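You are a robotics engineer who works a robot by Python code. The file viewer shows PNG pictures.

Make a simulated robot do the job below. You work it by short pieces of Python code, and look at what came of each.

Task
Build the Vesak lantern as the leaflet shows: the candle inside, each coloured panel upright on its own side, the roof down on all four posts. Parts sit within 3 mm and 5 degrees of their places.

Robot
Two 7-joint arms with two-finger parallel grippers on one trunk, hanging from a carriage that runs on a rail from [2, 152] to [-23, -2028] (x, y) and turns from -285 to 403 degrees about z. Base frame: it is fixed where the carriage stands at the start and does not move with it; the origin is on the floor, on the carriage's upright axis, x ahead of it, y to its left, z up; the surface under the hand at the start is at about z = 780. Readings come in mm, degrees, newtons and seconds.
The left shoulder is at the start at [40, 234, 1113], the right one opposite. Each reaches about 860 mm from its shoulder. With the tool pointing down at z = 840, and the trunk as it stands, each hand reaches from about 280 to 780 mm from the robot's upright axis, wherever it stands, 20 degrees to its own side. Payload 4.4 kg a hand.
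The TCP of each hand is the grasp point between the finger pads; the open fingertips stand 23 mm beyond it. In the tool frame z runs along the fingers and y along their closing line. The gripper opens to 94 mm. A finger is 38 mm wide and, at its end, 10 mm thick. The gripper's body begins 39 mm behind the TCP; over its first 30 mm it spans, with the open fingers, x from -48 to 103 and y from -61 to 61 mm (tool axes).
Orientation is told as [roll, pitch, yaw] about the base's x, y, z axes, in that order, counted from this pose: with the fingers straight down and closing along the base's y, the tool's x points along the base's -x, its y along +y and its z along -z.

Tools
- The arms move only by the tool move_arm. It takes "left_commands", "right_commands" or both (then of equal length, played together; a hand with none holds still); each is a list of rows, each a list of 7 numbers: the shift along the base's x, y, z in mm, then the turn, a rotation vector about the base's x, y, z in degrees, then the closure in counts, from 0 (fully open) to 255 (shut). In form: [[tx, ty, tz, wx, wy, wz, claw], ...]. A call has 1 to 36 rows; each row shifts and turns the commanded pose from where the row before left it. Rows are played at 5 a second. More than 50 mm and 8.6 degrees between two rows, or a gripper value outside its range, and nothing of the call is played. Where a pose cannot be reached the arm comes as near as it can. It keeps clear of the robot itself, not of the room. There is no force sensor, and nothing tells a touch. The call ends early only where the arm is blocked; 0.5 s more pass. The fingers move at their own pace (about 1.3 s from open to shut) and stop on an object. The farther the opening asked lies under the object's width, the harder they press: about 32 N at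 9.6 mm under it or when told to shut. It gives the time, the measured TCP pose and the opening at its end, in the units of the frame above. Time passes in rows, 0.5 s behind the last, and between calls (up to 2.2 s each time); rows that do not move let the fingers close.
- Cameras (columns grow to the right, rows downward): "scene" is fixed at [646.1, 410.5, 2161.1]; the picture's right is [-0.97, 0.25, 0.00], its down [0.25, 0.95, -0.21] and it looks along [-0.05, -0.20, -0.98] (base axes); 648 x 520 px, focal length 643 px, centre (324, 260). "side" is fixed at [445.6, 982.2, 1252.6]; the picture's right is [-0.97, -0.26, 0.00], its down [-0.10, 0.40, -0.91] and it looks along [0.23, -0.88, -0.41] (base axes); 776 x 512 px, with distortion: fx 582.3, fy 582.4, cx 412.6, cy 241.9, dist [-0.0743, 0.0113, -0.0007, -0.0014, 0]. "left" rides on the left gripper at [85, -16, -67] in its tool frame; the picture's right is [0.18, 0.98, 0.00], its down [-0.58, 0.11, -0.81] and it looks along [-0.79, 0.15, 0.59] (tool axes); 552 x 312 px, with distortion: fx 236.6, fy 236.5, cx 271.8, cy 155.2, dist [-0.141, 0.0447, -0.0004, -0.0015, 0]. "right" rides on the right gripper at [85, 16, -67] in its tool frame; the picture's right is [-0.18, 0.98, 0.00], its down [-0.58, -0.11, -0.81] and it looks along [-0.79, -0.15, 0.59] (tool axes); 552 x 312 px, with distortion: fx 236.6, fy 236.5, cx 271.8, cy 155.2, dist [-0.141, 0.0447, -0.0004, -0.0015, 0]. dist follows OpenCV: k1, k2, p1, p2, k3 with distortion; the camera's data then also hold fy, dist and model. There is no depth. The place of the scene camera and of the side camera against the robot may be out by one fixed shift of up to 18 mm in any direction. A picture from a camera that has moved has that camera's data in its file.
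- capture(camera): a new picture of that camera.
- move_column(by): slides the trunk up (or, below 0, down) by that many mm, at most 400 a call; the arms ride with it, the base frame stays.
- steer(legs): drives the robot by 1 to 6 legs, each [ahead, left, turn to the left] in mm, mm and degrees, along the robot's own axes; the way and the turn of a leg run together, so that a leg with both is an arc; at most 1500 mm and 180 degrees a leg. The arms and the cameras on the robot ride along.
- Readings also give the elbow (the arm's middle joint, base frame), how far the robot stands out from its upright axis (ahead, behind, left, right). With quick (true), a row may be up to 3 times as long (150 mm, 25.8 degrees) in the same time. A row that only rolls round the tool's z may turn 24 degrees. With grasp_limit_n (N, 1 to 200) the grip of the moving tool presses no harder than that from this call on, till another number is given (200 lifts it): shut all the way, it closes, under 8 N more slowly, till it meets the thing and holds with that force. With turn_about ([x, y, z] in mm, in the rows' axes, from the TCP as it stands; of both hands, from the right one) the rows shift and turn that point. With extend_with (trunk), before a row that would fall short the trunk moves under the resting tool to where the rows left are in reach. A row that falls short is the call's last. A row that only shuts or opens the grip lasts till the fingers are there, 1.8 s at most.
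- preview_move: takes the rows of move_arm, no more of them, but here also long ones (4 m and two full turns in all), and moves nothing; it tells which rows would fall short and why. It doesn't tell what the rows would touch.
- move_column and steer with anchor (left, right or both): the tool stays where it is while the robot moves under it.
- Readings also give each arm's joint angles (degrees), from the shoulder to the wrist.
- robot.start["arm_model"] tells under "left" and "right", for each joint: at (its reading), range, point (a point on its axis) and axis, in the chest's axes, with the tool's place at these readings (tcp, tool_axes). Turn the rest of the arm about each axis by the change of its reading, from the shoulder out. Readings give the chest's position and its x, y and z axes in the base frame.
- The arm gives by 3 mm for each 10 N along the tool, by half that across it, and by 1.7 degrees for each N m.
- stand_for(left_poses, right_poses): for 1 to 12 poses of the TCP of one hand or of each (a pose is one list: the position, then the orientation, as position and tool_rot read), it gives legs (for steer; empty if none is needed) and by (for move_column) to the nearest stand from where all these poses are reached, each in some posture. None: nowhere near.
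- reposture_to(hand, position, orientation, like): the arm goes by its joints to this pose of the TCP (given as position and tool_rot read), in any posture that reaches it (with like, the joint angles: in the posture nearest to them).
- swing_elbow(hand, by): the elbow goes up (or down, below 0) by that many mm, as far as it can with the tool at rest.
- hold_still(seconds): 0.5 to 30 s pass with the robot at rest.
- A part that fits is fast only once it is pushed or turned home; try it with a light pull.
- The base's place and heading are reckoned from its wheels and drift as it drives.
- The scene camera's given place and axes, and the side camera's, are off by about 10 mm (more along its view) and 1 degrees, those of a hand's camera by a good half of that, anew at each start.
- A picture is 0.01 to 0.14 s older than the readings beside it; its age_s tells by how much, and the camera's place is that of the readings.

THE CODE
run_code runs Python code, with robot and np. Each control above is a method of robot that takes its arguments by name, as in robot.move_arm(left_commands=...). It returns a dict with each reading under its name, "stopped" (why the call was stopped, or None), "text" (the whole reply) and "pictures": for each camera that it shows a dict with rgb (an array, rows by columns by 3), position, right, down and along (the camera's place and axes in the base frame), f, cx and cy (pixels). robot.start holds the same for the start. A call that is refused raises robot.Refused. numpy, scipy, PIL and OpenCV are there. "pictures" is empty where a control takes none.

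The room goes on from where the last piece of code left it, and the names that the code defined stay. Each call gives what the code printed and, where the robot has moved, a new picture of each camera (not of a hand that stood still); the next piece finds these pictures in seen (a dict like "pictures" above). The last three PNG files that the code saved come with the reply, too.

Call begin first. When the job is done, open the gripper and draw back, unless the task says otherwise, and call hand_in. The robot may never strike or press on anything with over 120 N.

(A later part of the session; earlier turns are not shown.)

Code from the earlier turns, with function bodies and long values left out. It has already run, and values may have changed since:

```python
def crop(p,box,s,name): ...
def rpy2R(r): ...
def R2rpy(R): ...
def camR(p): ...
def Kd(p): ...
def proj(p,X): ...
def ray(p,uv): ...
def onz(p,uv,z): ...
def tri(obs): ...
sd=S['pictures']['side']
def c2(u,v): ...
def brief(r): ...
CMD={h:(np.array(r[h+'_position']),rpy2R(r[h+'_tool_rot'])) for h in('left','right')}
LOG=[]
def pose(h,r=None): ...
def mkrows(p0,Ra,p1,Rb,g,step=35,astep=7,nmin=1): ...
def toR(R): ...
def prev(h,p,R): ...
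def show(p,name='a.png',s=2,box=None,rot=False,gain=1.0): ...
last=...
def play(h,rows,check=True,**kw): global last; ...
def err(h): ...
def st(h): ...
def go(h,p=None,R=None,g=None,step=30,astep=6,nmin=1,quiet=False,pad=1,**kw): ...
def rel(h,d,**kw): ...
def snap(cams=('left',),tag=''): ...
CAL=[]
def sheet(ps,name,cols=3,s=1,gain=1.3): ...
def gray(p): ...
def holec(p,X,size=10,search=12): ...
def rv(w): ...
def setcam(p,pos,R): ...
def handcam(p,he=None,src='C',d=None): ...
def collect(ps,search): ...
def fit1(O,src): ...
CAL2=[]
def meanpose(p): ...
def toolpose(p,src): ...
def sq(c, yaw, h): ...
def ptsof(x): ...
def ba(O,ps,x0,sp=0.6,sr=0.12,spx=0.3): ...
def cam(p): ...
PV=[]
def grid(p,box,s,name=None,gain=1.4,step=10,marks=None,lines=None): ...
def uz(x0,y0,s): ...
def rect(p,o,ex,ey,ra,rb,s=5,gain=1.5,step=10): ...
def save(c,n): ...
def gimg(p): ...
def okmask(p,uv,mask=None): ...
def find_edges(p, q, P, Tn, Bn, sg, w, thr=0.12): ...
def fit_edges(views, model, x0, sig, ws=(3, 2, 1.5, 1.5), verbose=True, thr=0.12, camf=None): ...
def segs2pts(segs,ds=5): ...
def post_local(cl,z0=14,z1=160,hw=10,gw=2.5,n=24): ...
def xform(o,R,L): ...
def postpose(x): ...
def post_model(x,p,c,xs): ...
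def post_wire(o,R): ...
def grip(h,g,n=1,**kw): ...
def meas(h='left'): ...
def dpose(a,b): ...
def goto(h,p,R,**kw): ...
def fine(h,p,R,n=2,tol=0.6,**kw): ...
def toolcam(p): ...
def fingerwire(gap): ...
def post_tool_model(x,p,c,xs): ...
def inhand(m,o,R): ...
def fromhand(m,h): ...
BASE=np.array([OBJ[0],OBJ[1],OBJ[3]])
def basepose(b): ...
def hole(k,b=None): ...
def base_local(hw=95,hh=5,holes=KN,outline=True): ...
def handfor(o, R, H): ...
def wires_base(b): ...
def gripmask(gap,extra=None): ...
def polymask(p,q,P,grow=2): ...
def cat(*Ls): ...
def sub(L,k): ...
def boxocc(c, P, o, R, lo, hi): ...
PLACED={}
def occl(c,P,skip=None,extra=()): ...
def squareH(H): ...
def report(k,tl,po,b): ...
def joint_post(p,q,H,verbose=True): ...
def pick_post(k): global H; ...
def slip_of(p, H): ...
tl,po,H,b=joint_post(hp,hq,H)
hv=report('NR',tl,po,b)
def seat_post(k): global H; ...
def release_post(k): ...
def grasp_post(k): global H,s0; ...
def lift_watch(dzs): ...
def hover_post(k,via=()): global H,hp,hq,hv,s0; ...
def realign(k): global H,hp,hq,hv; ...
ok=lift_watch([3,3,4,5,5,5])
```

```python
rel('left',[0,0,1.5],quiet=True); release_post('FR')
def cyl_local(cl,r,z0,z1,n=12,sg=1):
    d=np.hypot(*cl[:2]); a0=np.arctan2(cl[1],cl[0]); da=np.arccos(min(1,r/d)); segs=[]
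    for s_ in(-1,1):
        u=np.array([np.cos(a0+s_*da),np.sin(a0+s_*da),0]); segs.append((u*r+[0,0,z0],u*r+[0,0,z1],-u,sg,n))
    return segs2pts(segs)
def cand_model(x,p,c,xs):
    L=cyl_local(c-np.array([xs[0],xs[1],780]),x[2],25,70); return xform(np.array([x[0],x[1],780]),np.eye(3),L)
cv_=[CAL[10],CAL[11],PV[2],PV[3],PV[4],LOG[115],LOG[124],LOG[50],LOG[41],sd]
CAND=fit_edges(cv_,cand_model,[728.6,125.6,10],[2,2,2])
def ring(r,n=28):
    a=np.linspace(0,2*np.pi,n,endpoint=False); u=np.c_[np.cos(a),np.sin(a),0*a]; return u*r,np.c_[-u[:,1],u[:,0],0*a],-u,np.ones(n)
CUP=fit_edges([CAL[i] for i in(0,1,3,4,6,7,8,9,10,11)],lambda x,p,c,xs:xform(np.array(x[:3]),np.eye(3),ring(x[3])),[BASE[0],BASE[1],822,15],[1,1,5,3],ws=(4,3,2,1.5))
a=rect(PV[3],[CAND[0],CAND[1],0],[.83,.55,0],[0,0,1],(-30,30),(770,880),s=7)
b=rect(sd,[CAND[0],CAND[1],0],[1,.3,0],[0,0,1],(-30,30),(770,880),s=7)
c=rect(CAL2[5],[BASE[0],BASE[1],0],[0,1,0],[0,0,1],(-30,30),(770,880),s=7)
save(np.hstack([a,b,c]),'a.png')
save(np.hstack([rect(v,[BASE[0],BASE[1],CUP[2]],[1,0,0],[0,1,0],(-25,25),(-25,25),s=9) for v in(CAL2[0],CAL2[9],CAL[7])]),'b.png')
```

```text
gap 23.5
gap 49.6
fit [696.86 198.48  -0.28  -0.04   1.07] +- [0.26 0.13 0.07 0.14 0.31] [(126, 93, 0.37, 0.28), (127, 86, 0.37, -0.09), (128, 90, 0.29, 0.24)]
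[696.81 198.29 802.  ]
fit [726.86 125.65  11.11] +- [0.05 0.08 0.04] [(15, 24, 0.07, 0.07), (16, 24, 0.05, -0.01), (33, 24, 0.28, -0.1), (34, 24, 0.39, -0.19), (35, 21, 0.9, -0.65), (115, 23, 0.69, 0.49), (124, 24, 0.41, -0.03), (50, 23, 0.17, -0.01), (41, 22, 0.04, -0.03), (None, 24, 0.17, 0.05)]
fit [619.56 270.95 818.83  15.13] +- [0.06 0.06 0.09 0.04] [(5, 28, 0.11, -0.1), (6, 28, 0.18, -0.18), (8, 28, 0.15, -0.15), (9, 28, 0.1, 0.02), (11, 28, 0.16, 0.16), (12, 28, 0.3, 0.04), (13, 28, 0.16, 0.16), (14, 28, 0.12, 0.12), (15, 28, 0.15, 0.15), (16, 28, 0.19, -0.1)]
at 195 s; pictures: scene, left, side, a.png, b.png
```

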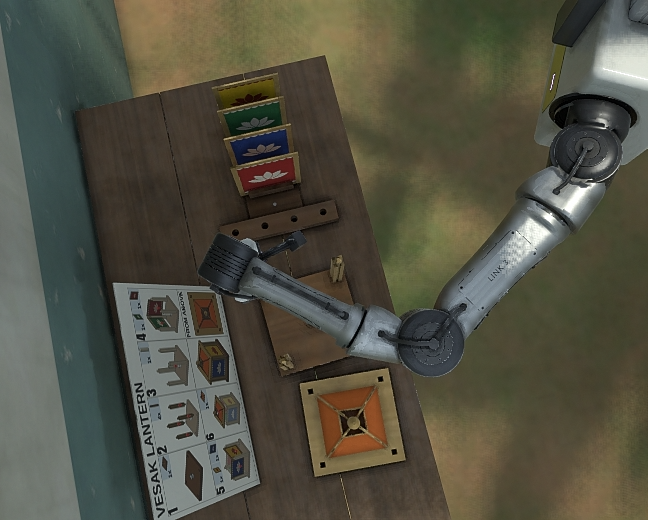

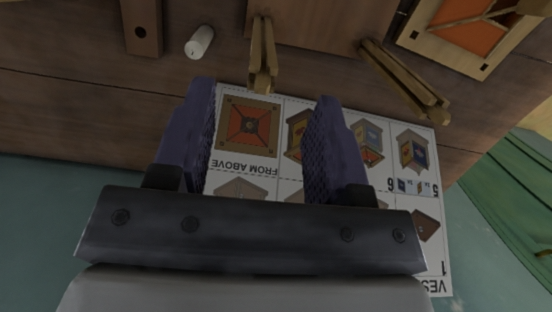

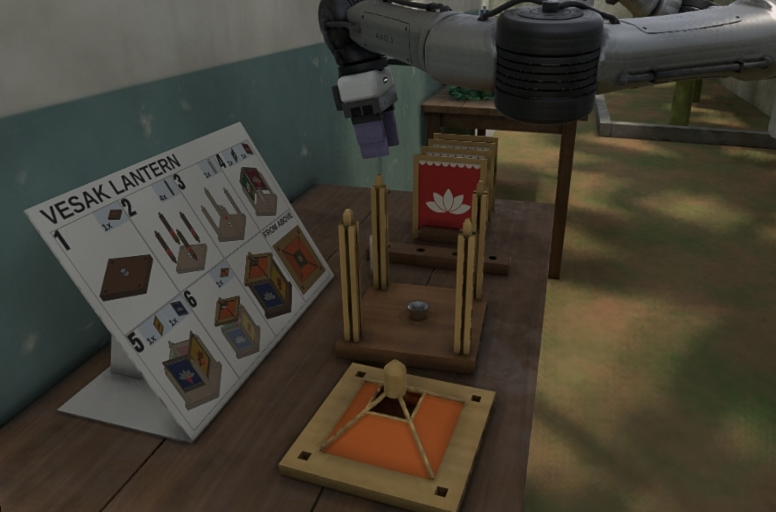

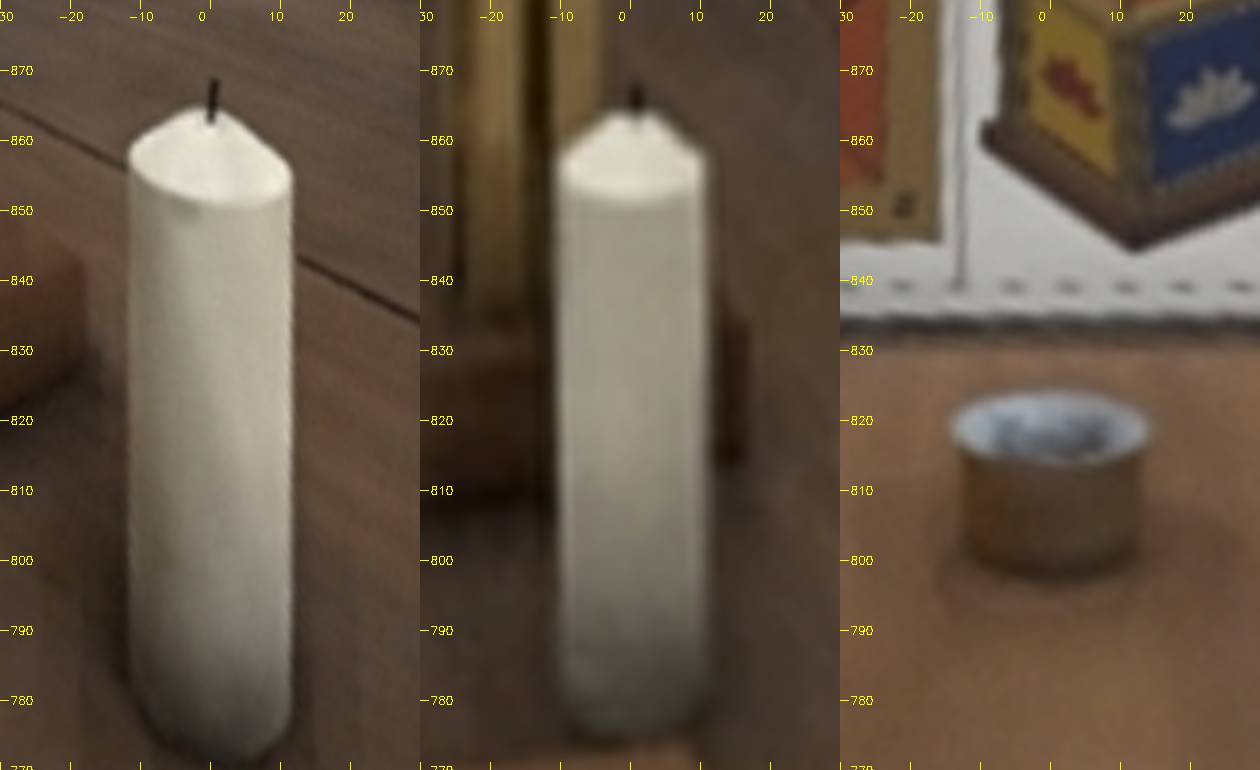

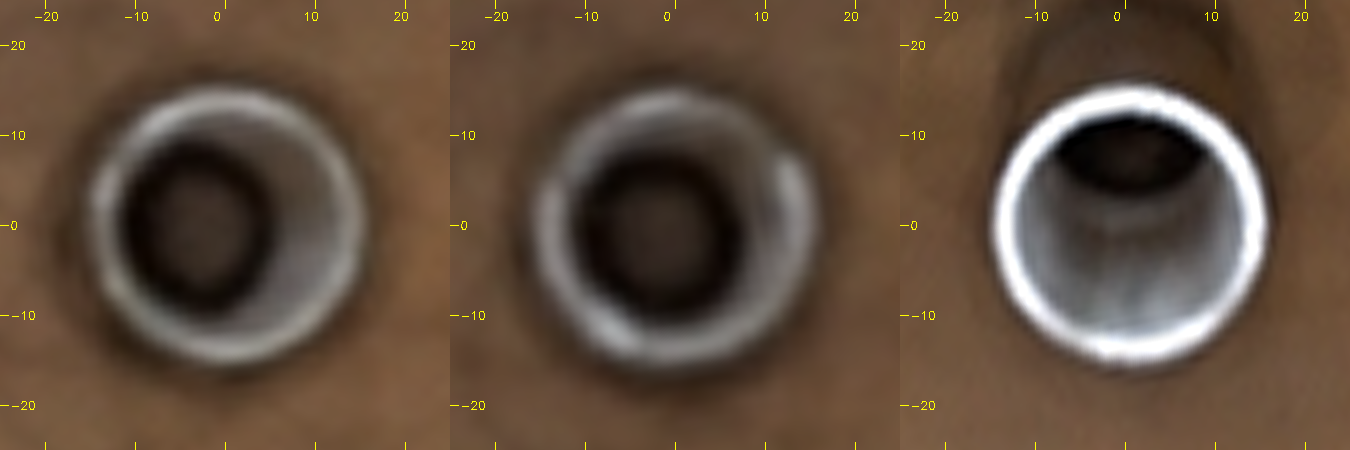

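```python
def segdist(a,b,P):
    t=np.clip(((P-a)@(b-a))/((b-a)@(b-a)),0,1); return np.linalg.norm(a+t[:,None]*(b-a)-P,axis=1),t
def clearance():
    tp,tR=pose('left'); el=np.array(last['left_elbow']); wr=tp-162*tR[:,2]; out={}
    for k,(o,R) in PLACED.items():
        P=np.array([[a,b,z] for a in(-10,10) for b in(-10,10) for z in range(0,171,10)]+[[0,0,188]])@R.T+o
        d,t=segdist(el,wr,P); fore=(d-(52-17*t)).min()
        elb=np.linalg.norm(P-el,axis=1).min()-85; wri=np.linalg.norm(P-wr,axis=1).min()-55
        L=(P-tp)@tR
        def bd(lo,hi): return np.linalg.norm(np.maximum(np.maximum(np.array(lo)-L,L-np.array(hi)),0),axis=1).min()
        body=bd([-50,-58,-125],[40,58,-39]); camb=bd([40,-40,-125],[105,10,-39])
        out[k]=np.round([fore,elb,wri,body,camb]).astype(int).tolist()
    print('clear [forearm,elbow,wrist,body,camera]',out); return min(min(v) for v in out.values())
RC=rpy2R([0,-10,91.8])
goto('left',[727,110,1070],rpy2R([0,0,45])); goto('left',[CAND[0],CAND[1]-12,1040],RC); st('left')
last=robot.swing_elbow(hand='left',by=60); st('left'); clearance()
for z in(980,930):
    goto('left',[CAND[0],CAND[1]-12,z],RC,step=15); st('left'); c=clearance()
    if c<10: break
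p=snap(); q=snap('side'); grid(q,(280,80,560,330),4,'a.png',gain=1.8);
```

```text
left cmd [ 725.   112.4 1042.8] [ -0.3 -10.   91.8] err [ 0.8  2.4 -1.9 -0.  -0.2 -0.2] gap 49.6 J [  76   55  -70   78   74 -104  142] elb [ 501  319 1171] cz 1216.9
left cmd [ 725.   112.4 1042.8] [ -0.3 -10.   91.8] err [ 0.8  2.1 -0.6 -0.  -0.2 -0.2] gap 49.6 J [ 94  56 -98  79  87 -94 144] elb [ 500  325 1222] cz 1212.6
clear [forearm,elbow,wrist,body,camera] {'FL': [228, 217, 284, 217, 290], 'NR': [186, 186, 242, 160, 222], 'NL': [185, 152, 325, 243, 330], 'FR': [186, 245, 187, 108, 157]}
left cmd [725.  112.4 982.8] [ -0.3 -10.   91.8] err [ 1.8  2.8 -2.1 -0.  -0.2 -0.2] gap 49.6 J [ 86  55 -98  77  84 -87 144] elb [ 501  316 1203] cz 1220.8
clear [forearm,elbow,wrist,body,camera] {'FL': [202, 203, 249, 190, 274], 'NR': [150, 165, 202, 126, 202], 'NL': [164, 134, 291, 220, 316], 'FR': [138, 227, 135, 57, 128]}
left cmd [725.  112.4 932.8] [ -0.3 -10.   91.8] err [ 1.1  3.8 -2.6  0.1 -0.2 -0.2] gap 49.6 J [ 83  54 -99  75  83 -83 144] elb [ 504  309 1175] cz 1210.5
clear [forearm,elbow,wrist,body,camera] {'FL': [176, 181, 224, 181, 270], 'NR': [114, 137, 172, 113, 196], 'NL': [136, 107, 269, 212, 312], 'FR': [97, 204, 97, 32, 120]}
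at 203 s; pictures: scene, left, side, a.png
```

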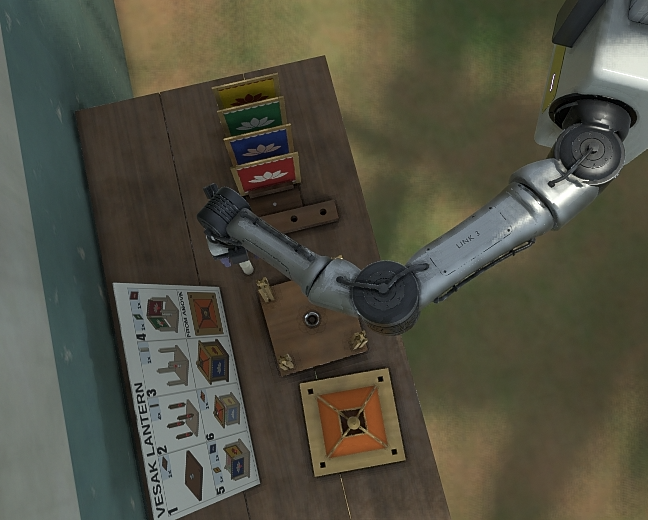

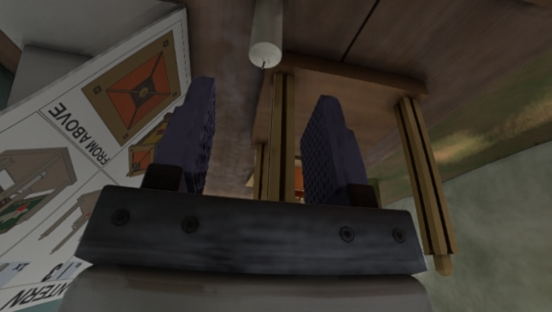

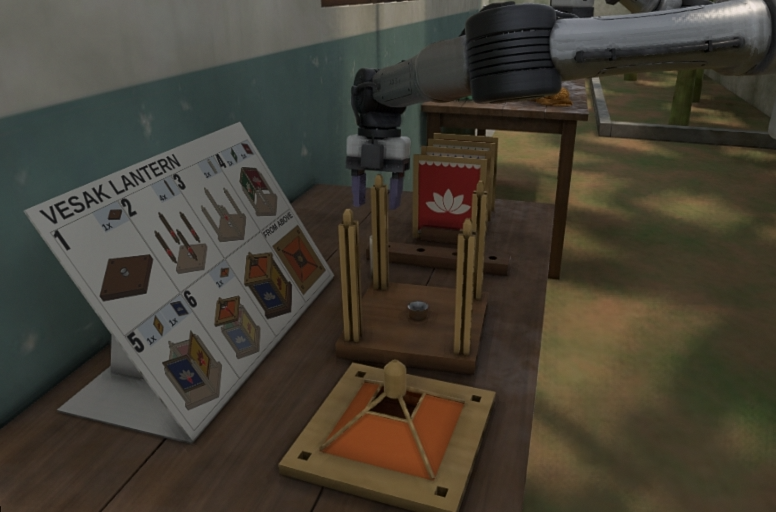

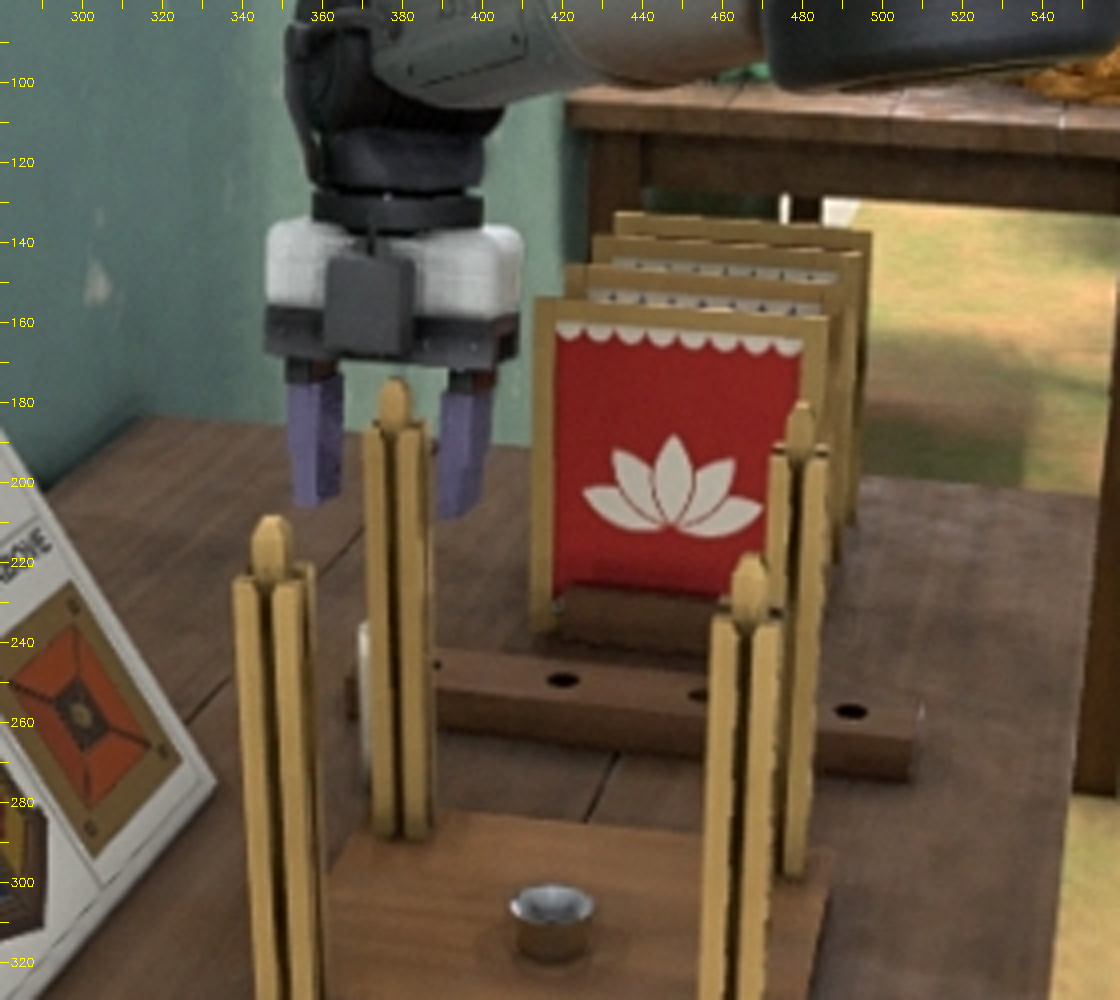

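```python
goto('left',[CAND[0],CAND[1]-6,885],RC,step=12); clearance()
p=fine('left',[CAND[0],CAND[1],847],RC,step=10,n=1); clearance()
p['mask']=gripmask(50)
def cand_wire(o,R,r=11):
    a=np.linspace(0,2*np.pi,25); return [np.c_[r*np.cos(a),r*np.sin(a),z+0*a]@R.T+o for z in(0,76)]+[np.array([[0,0,82],[0,0,88]])@R.T+o]
x=fit_edges([p],cand_model,CAND,[1,1,.2])
m=toolpose(p,'M'); print(m[1].T@(np.array([x[0],x[1],847])-m[0]))
grid(p,(170,0,370,210),5,'a.png',lines=[proj(cam(p),L) for L in cand_wire(np.array([*CAND[:2],780]),np.eye(3))],gain=1.8);
```

```text
clear [forearm,elbow,wrist,body,camera] {'FL': [156, 168, 204, 177, 266], 'NR': [83, 117, 149, 111, 194], 'NL': [113, 87, 252, 207, 308], 'FR': [62, 190, 67, 27, 115]}
at [726.4 127.9 847. ] [-0.24 -9.52 92.02] off [-0.45  2.26 -0.01 -0.48 -0.25  0.18] n 1 J [ 74  51 -99  67  82 -74 141] gap 49.6
clear [forearm,elbow,wrist,body,camera] {'FL': [143, 165, 187, 169, 258], 'NR': [62, 104, 136, 110, 190], 'NL': [103, 79, 238, 201, 302], 'FR': [36, 182, 42, 19, 107]}
fit [726.8 125.9  11. ] +- [0.23 1.02 0.17] [(132, 13, 0.14, -0.07)]
[ 1.99 -0.31 -0.34]
at 206 s; pictures: scene, left, side, a.png
```

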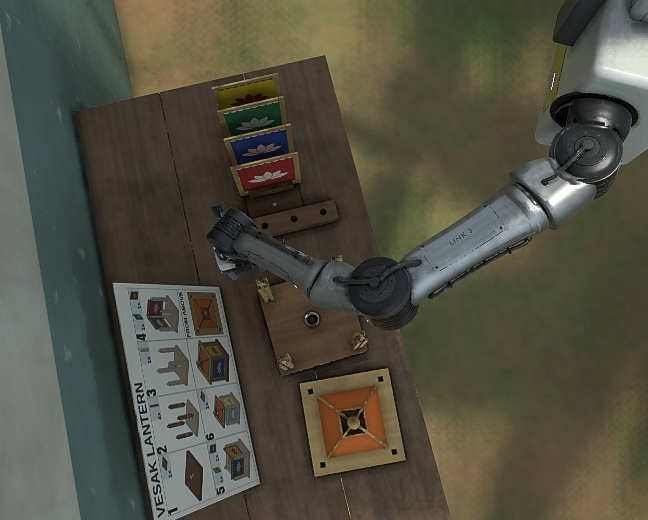

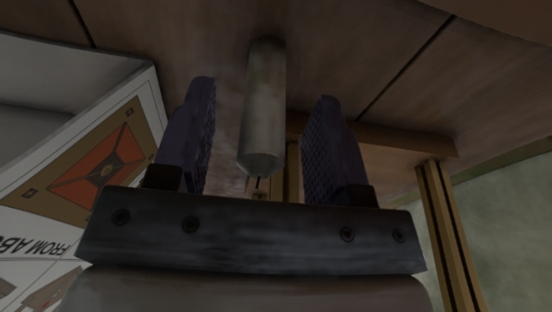

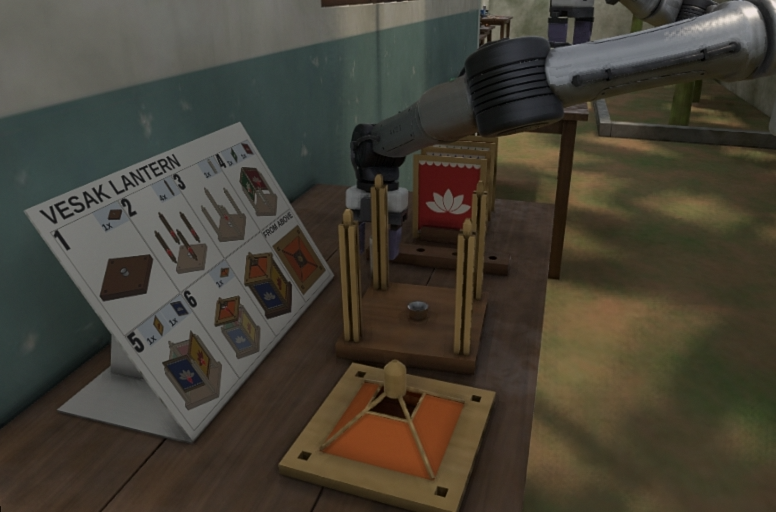

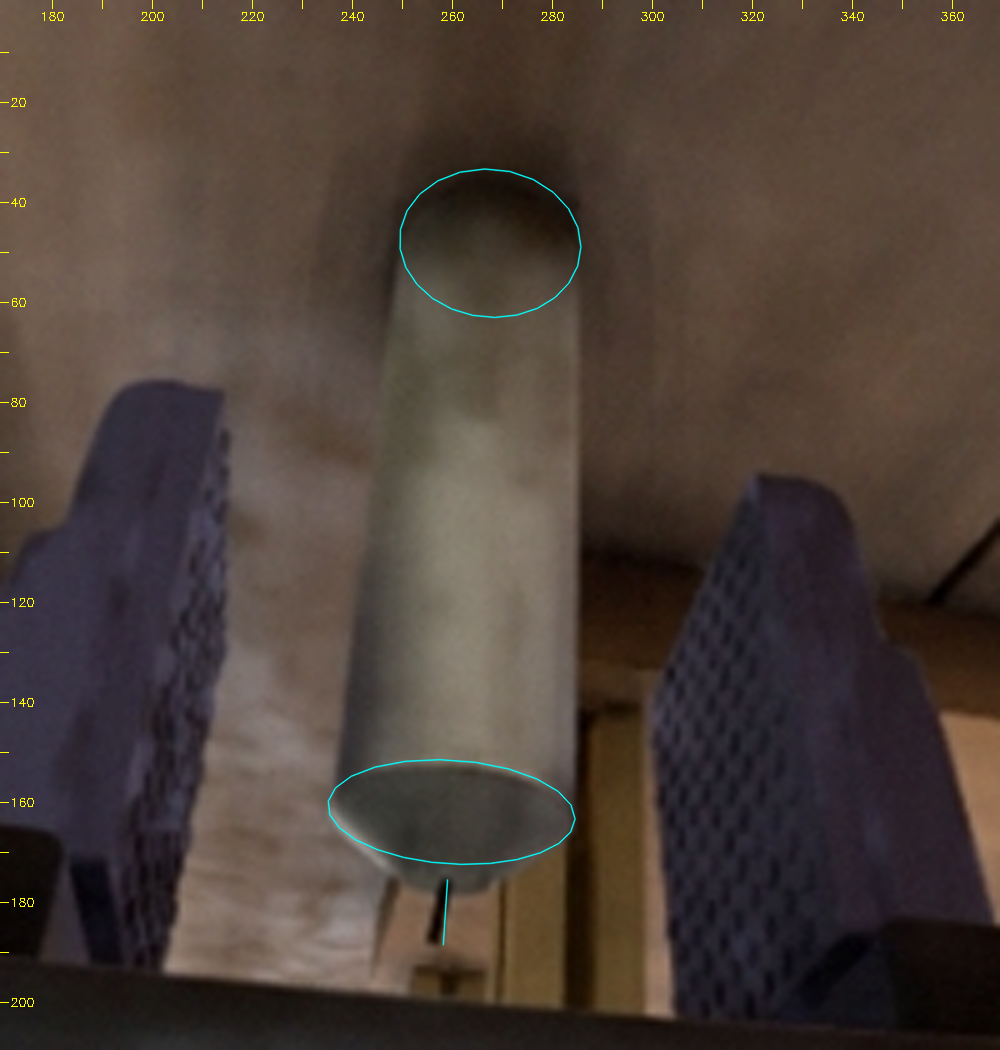

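```python
grip('left',180); grip('left',255,3,grasp_limit_n=20)
pg,mg=meas(); HC=inhand(mg,np.array([CAND[0],CAND[1],780]),np.eye(3))
rel('left',[0,-1,8],step=4); rel('left',[0,-8,50],step=12,quiet=True); clearance()
p=snap()
grid(p,(170,0,370,210),5,'a.png',lines=[proj(toolcam(p),L) for L in cand_wire(*HC)],gain=1.8);
```

```text
gap 27.6
gap 20.8
left cmd [725.3 123.1 856.8] [ -0.1 -10.   91.9] err [ 0.9  2.8 -1.9 -0.4 -0.2  0. ] gap 20.8 J [ 74  52 -98  68  82 -74 142] elb [ 502  301 1143] cz 1214.4
clear [forearm,elbow,wrist,body,camera] {'FL': [166, 177, 211, 179, 268], 'NR': [98, 129, 159, 113, 196], 'NL': [125, 99, 259, 210, 311], 'FR': [77, 200, 80, 29, 118]}
at 211 s; pictures: scene, left, side, a.png
```

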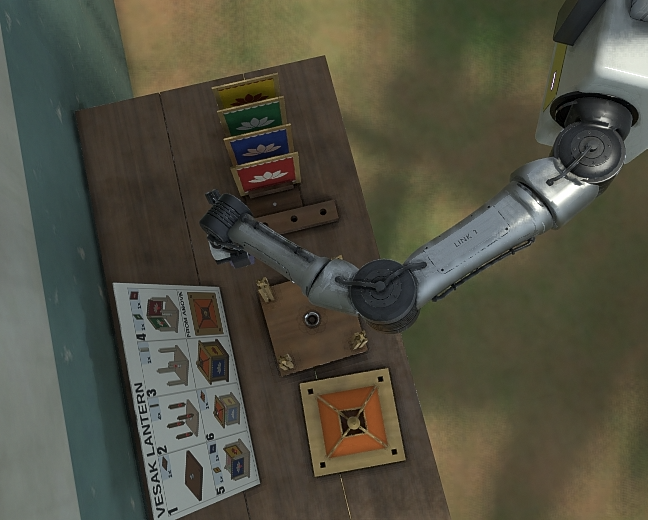

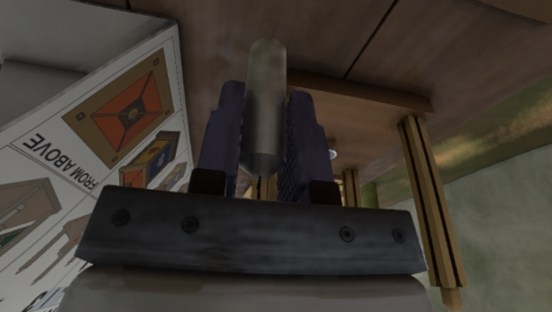

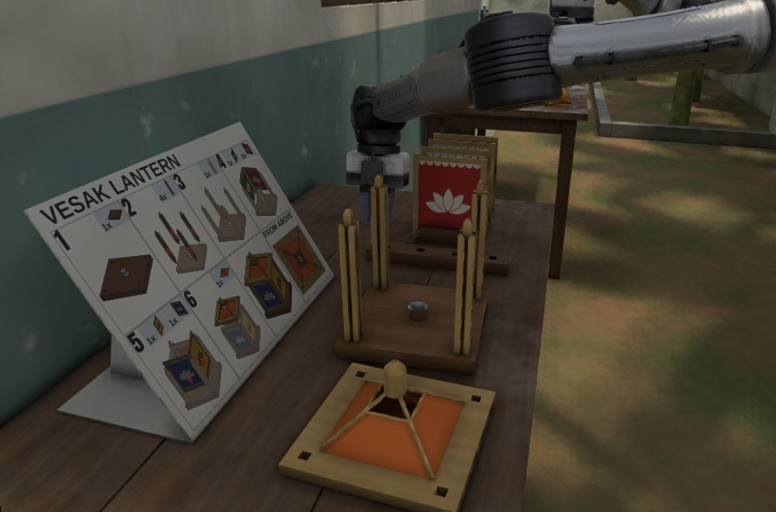

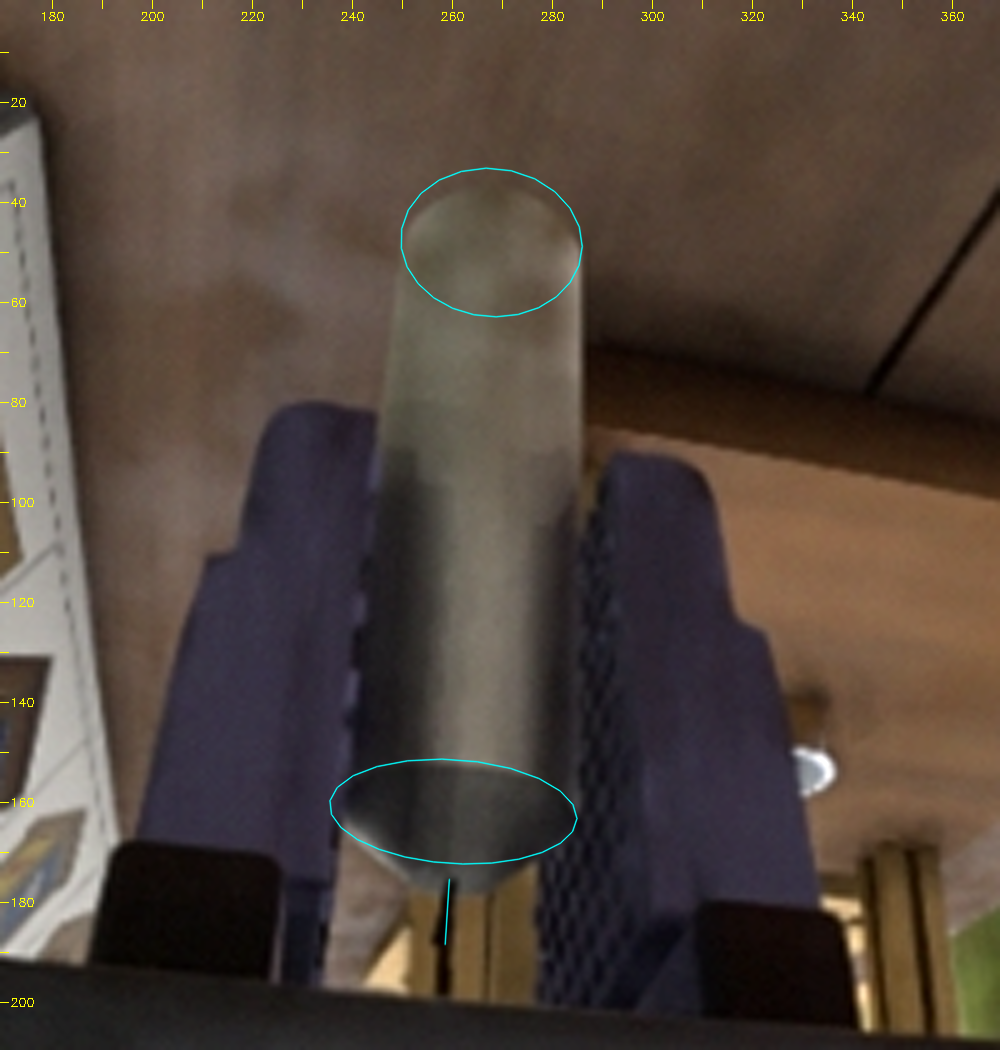

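```python
go('left',[*CMD['left'][0][:2],1085],step=25)
cupc=np.array([BASE[0],BASE[1],802.])
tp,tR=handfor(cupc+[0,0,215],np.eye(3),HC); goto('left',tp,tR,step=25); st('left')
for h_ in(130,85,50):
    tp,tR=handfor(cupc+[0,0,h_],np.eye(3),HC); goto('left',tp,tR,step=15); c=clearance(); assert c>12
tp,tR=handfor(cupc+[0,0,24],np.eye(3),HC); p=fine('left',tp,tR,step=10,n=2); clearance(); q=snap('side')
a=np.linspace(0,2*np.pi,25); cupw=[np.c_[15*np.cos(a),15*np.sin(a),17+0*a]+cupc]
Wc=cand_wire(*fromhand(toolpose(p,'M'),HC))+cupw+wires_base(BASE)
save(np.hstack([grid(p,(190,0,350,200),5,lines=[proj(cam(p),L) for L in Wc],gain=1.8),grid(q,(385,220,450,345),8,lines=[proj(cam(q),L) for L in Wc],gain=1.8)]),'a.png')
```

```text
left cmd [ 725.3  115.1 1085. ] [ -0.1 -10.   91.9] err [ 1.1  2.4 -1.7 -0.4 -0.2  0. ] gap 20.8 J [ 94  57 -92  78  86 -99 143] elb [ 500  326 1232] cz 1217.8
left cmd [ 618.   270.2 1085.8] [-0.2 -9.9 92. ] err [ 2.2  3.1 -0.8 -0.3 -0.2 -0. ] gap 20.8 J [  92   86  -88  106   85 -101  141] elb [ 386  476 1219] cz 1217.9
clear [forearm,elbow,wrist,body,camera] {'FL': [175, 308, 155, 65, 127], 'NR': [155, 304, 135, 52, 73], 'NL': [147, 212, 154, 65, 136], 'FR': [155, 378, 135, 53, 49]}
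clear [forearm,elbow,wrist,body,camera] {'FL': [141, 296, 121, 36, 113], 'NR': [118, 291, 98, 26, 56], 'NL': [115, 199, 122, 37, 124], 'FR': [118, 365, 98, 26, 26]}
clear [forearm,elbow,wrist,body,camera] {'FL': [119, 285, 99, 23, 113], 'NR': [91, 280, 71, 18, 55], 'NL': [89, 188, 99, 23, 124], 'FR': [91, 354, 71, 17, 25]}
at [619.  273.2 892.8] [-0.27 -9.53 91.92] off [-0.17 -0.18 -0.23  0.02 -0.04 -0.12] n 1 J [  75   81 -100  100   77  -74  145] gap 20.8
clear [forearm,elbow,wrist,body,camera] {'FL': [104, 273, 84, 22, 113], 'NR': [73, 268, 53, 14, 53], 'NL': [69, 175, 82, 23, 123], 'FR': [75, 343, 55, 14, 26]}
at 220 s; pictures: scene, left, side, a.png
```

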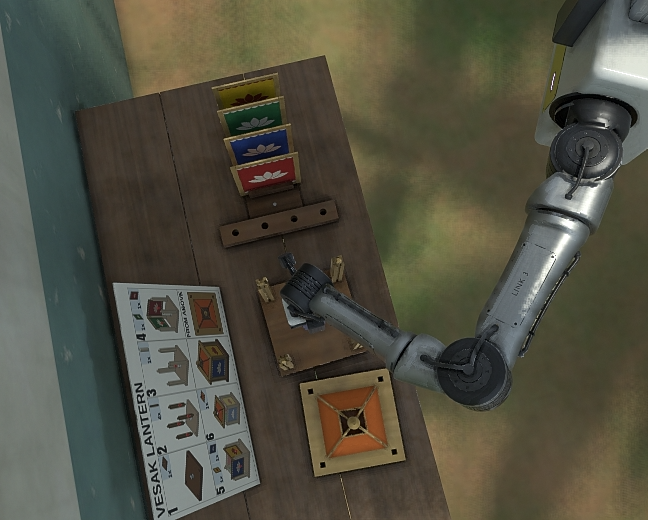

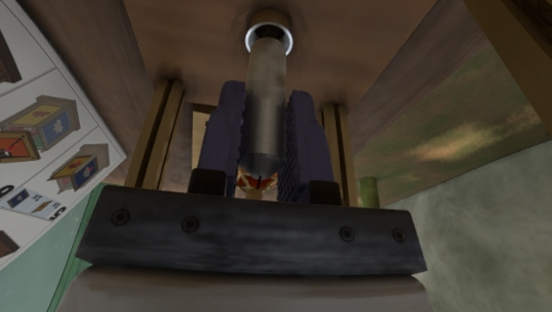

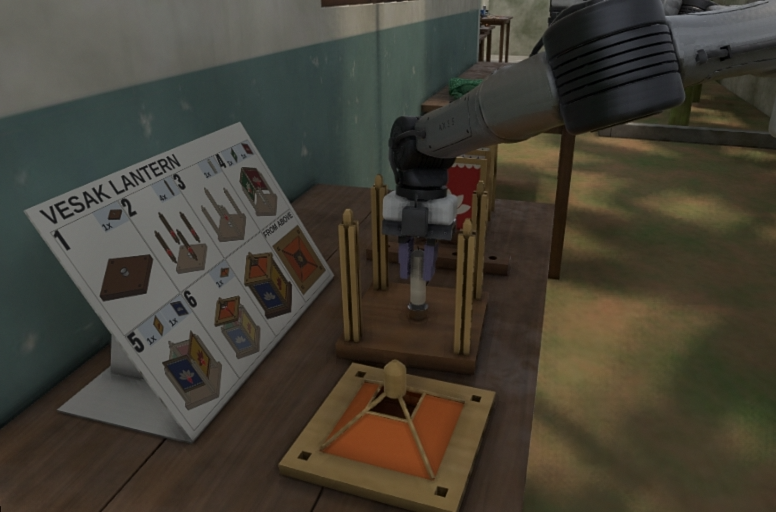

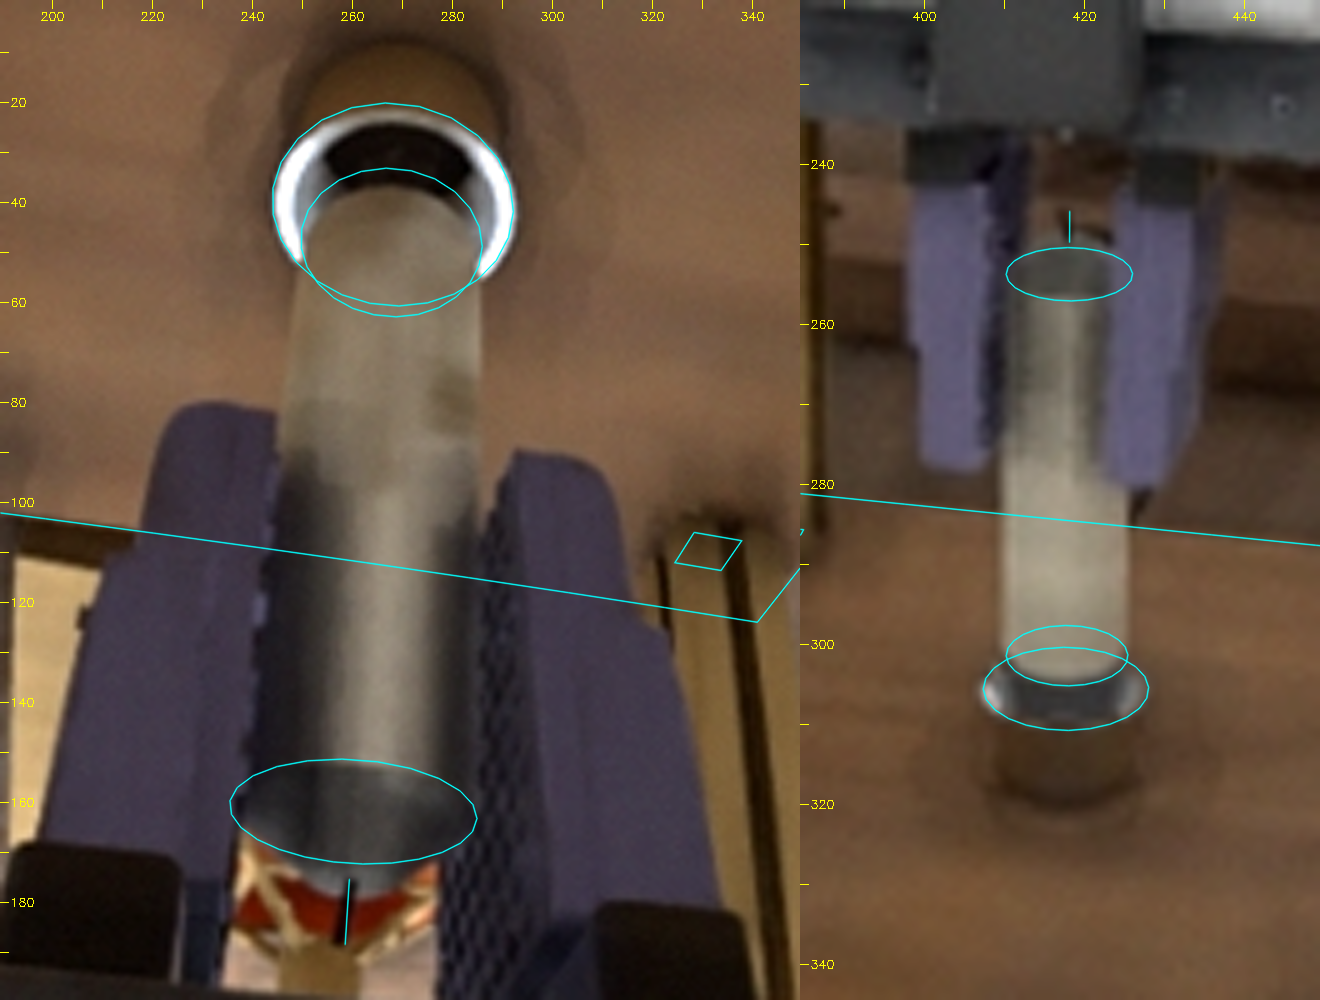

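```python
b0=dpose(toolpose(p,'M'),CMD['left'])
for dz in(-6,-5,-5,-4,-3,-2,-1.5):
    rel('left',[0,0,dz],step=2.5,quiet=True); p,m=meas(); o,R=fromhand(m,HC); lag=dpose(m,CMD['left'])-b0
    print(o-cupc,lag)
    if lag[2]>3: break
clearance(); q=snap('side')
Wc=cand_wire(cupc,np.eye(3))+cupw
save(np.hstack([grid(p,(190,0,350,200),5,lines=[proj(cam(p),L) for L in Wc],gain=1.8),grid(q,(385,220,450,345),8,lines=[proj(cam(q),L) for L in Wc],gain=1.8)]),'a.png')
```

```text
[ 0.77 -0.64 17.16] [ 0.93 -0.47 -0.62 -0.01  0.02  0.03]
[ 0.53 -0.47 14.6 ] [ 0.73 -0.29  1.83 -0.03  0.06  0.04]
[-0.69  0.04  8.86] [-0.55  0.27  1.08 -0.06  0.    0.06]
[ 0.   -0.88  4.49] [ 0.17 -0.74  0.72  0.    0.04  0.12]
[ 0.57 -0.48  1.59] [ 0.7  -0.21  0.81 -0.1   0.    0.03]
[ 0.17 -0.85  1.2 ] [ 0.3  -0.68  2.42 -0.02  0.    0.06]
[ 0.18 -0.87  0.75] [ 0.41 -0.69  3.48 -0.02  0.09  0.07]
clear [forearm,elbow,wrist,body,camera] {'FL': [90, 264, 70, 22, 112], 'NR': [60, 259, 40, 11, 54], 'NL': [53, 166, 70, 23, 123], 'FR': [61, 334, 41, 11, 25]}
at 225 s; pictures: scene, left, side, a.png
```

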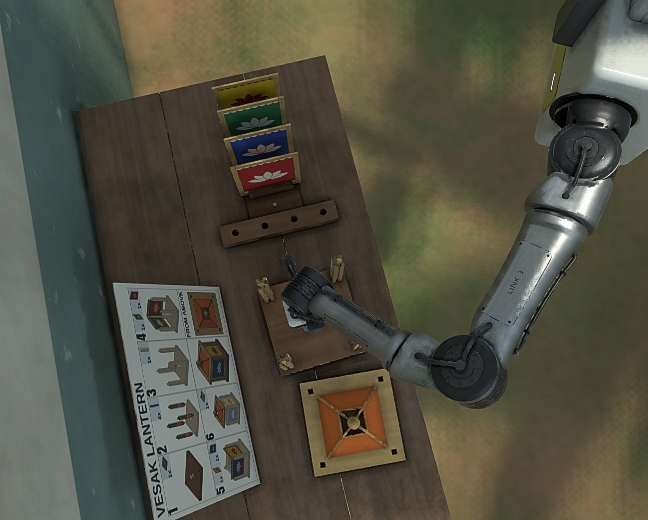

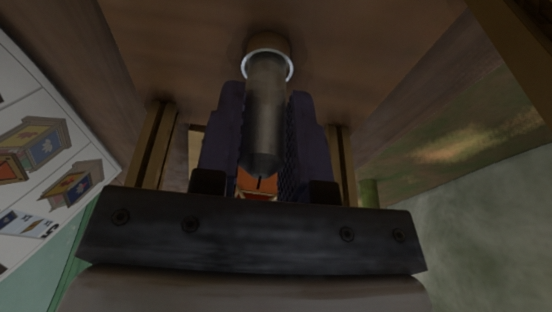

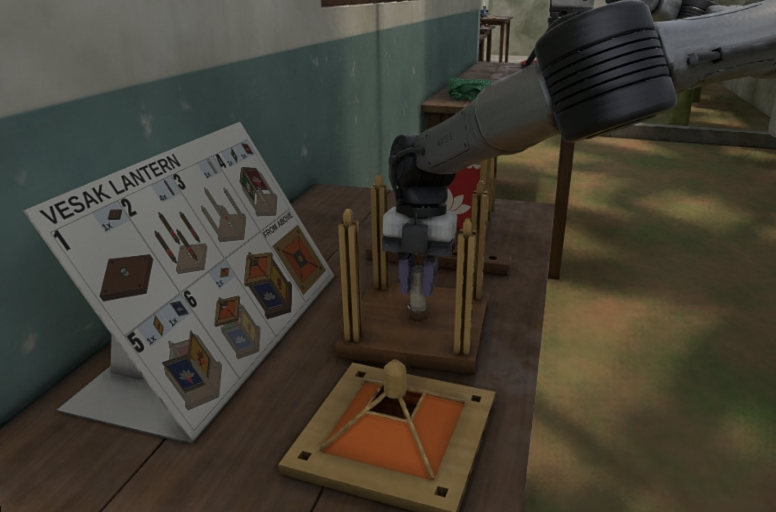

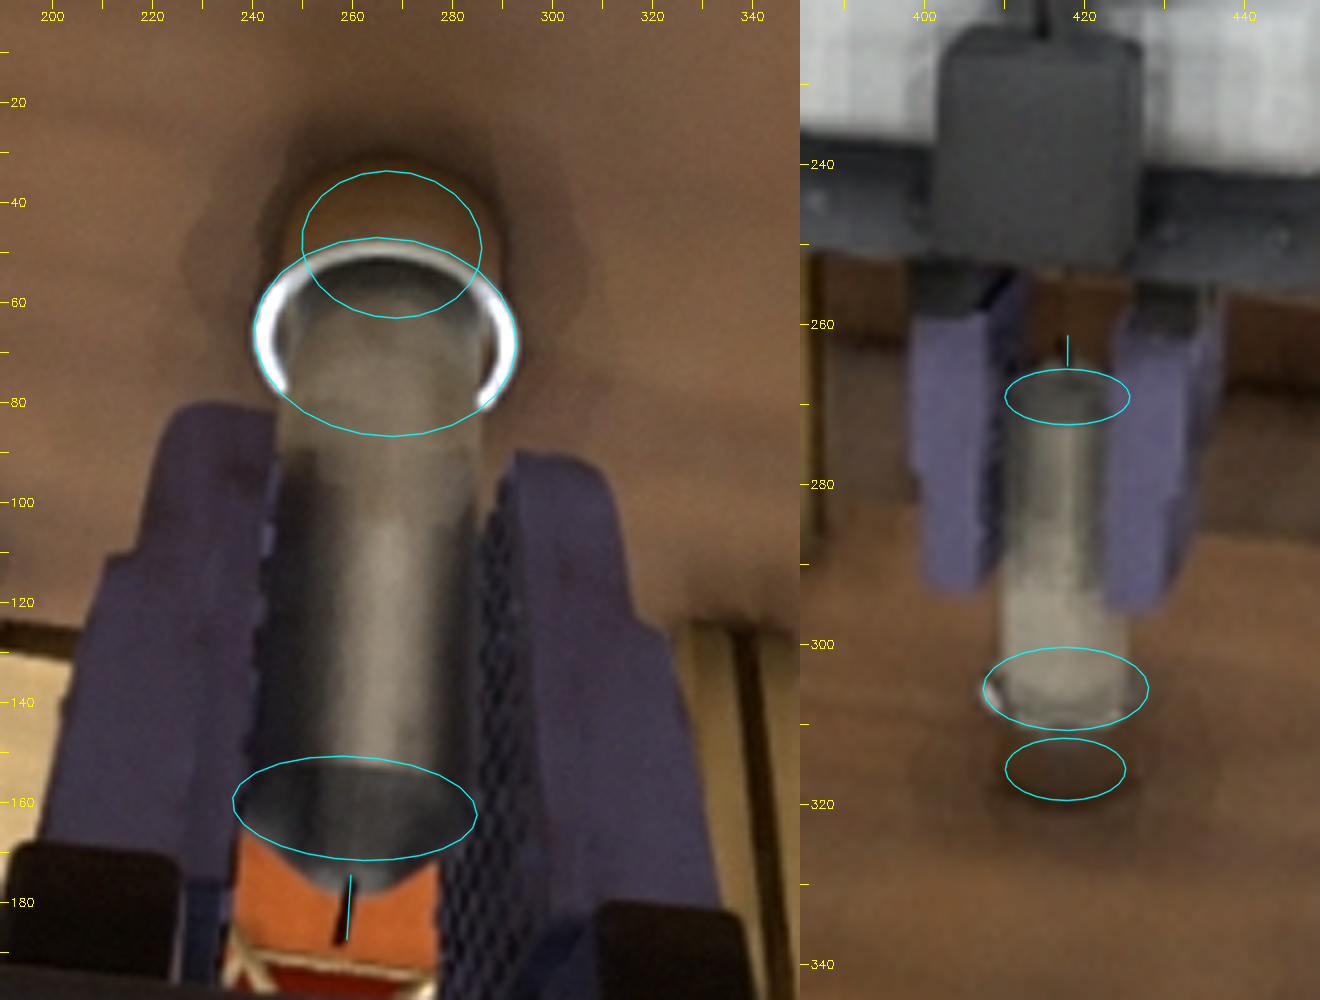

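```python
rel('left',[0,0,2],quiet=True)
grip('left',180,grasp_limit_n=200); grip('left',135)
rel('left',[0,0,60],step=12,quiet=True); pc=snap(); qc_=snap('side')
go('left',[*CMD['left'][0][:2],1070],step=20)
grip('left',60)
goto('left',[600,80,1080],rpy2R([0,5,0]))
PN=[]
for p_,r_ in [([570,-50,1050],[0,10,0]),([570,-110,1030],[0,10,0]),([570,-170,1040],[0,10,0]),([570,-230,1030],[0,10,0]),([640,-140,1070],[0,25,0])]:
    goto('left',p_,r_); v=snap(); v['mask']=gripmask(last['left_finger_gap']); PN.append(v)
st('left'); qs=snap(('side','scene'))
sheet(PN,'a.png',cols=2,s=1.5)
save(np.hstack([grid(pc,(190,0,350,200),5,lines=[proj(cam(pc),L) for L in Wc],gain=1.8),grid(qs['side'],(385,220,450,345),8,lines=[proj(cam(qs['side']),L) for L in Wc],gain=1.8)]),'b.png')
```

```text
gap 27.9
gap 44.1
left cmd [ 617.4  270.4 1070. ] [-0.2 -9.8 92. ] err [ 1.5  2.4 -0.5 -0.2 -0.1 -0. ] gap 44.1 J [  86   86  -83  106   84 -100  142] elb [ 389  473 1212] cz 1213.0
gap 72.0
left cmd [ 638.4 -142.8 1072.5] [ 0.3 25.1  0.2] err [ 0.   2.1 -2.4 -0.2  0.2 -0.1] gap 72.0 J [  86   26  -78   58  104 -108   66] elb [ 520  127 1189] cz 1208.3
at 243 s; pictures: scene, left, side, a.png, b.png
```

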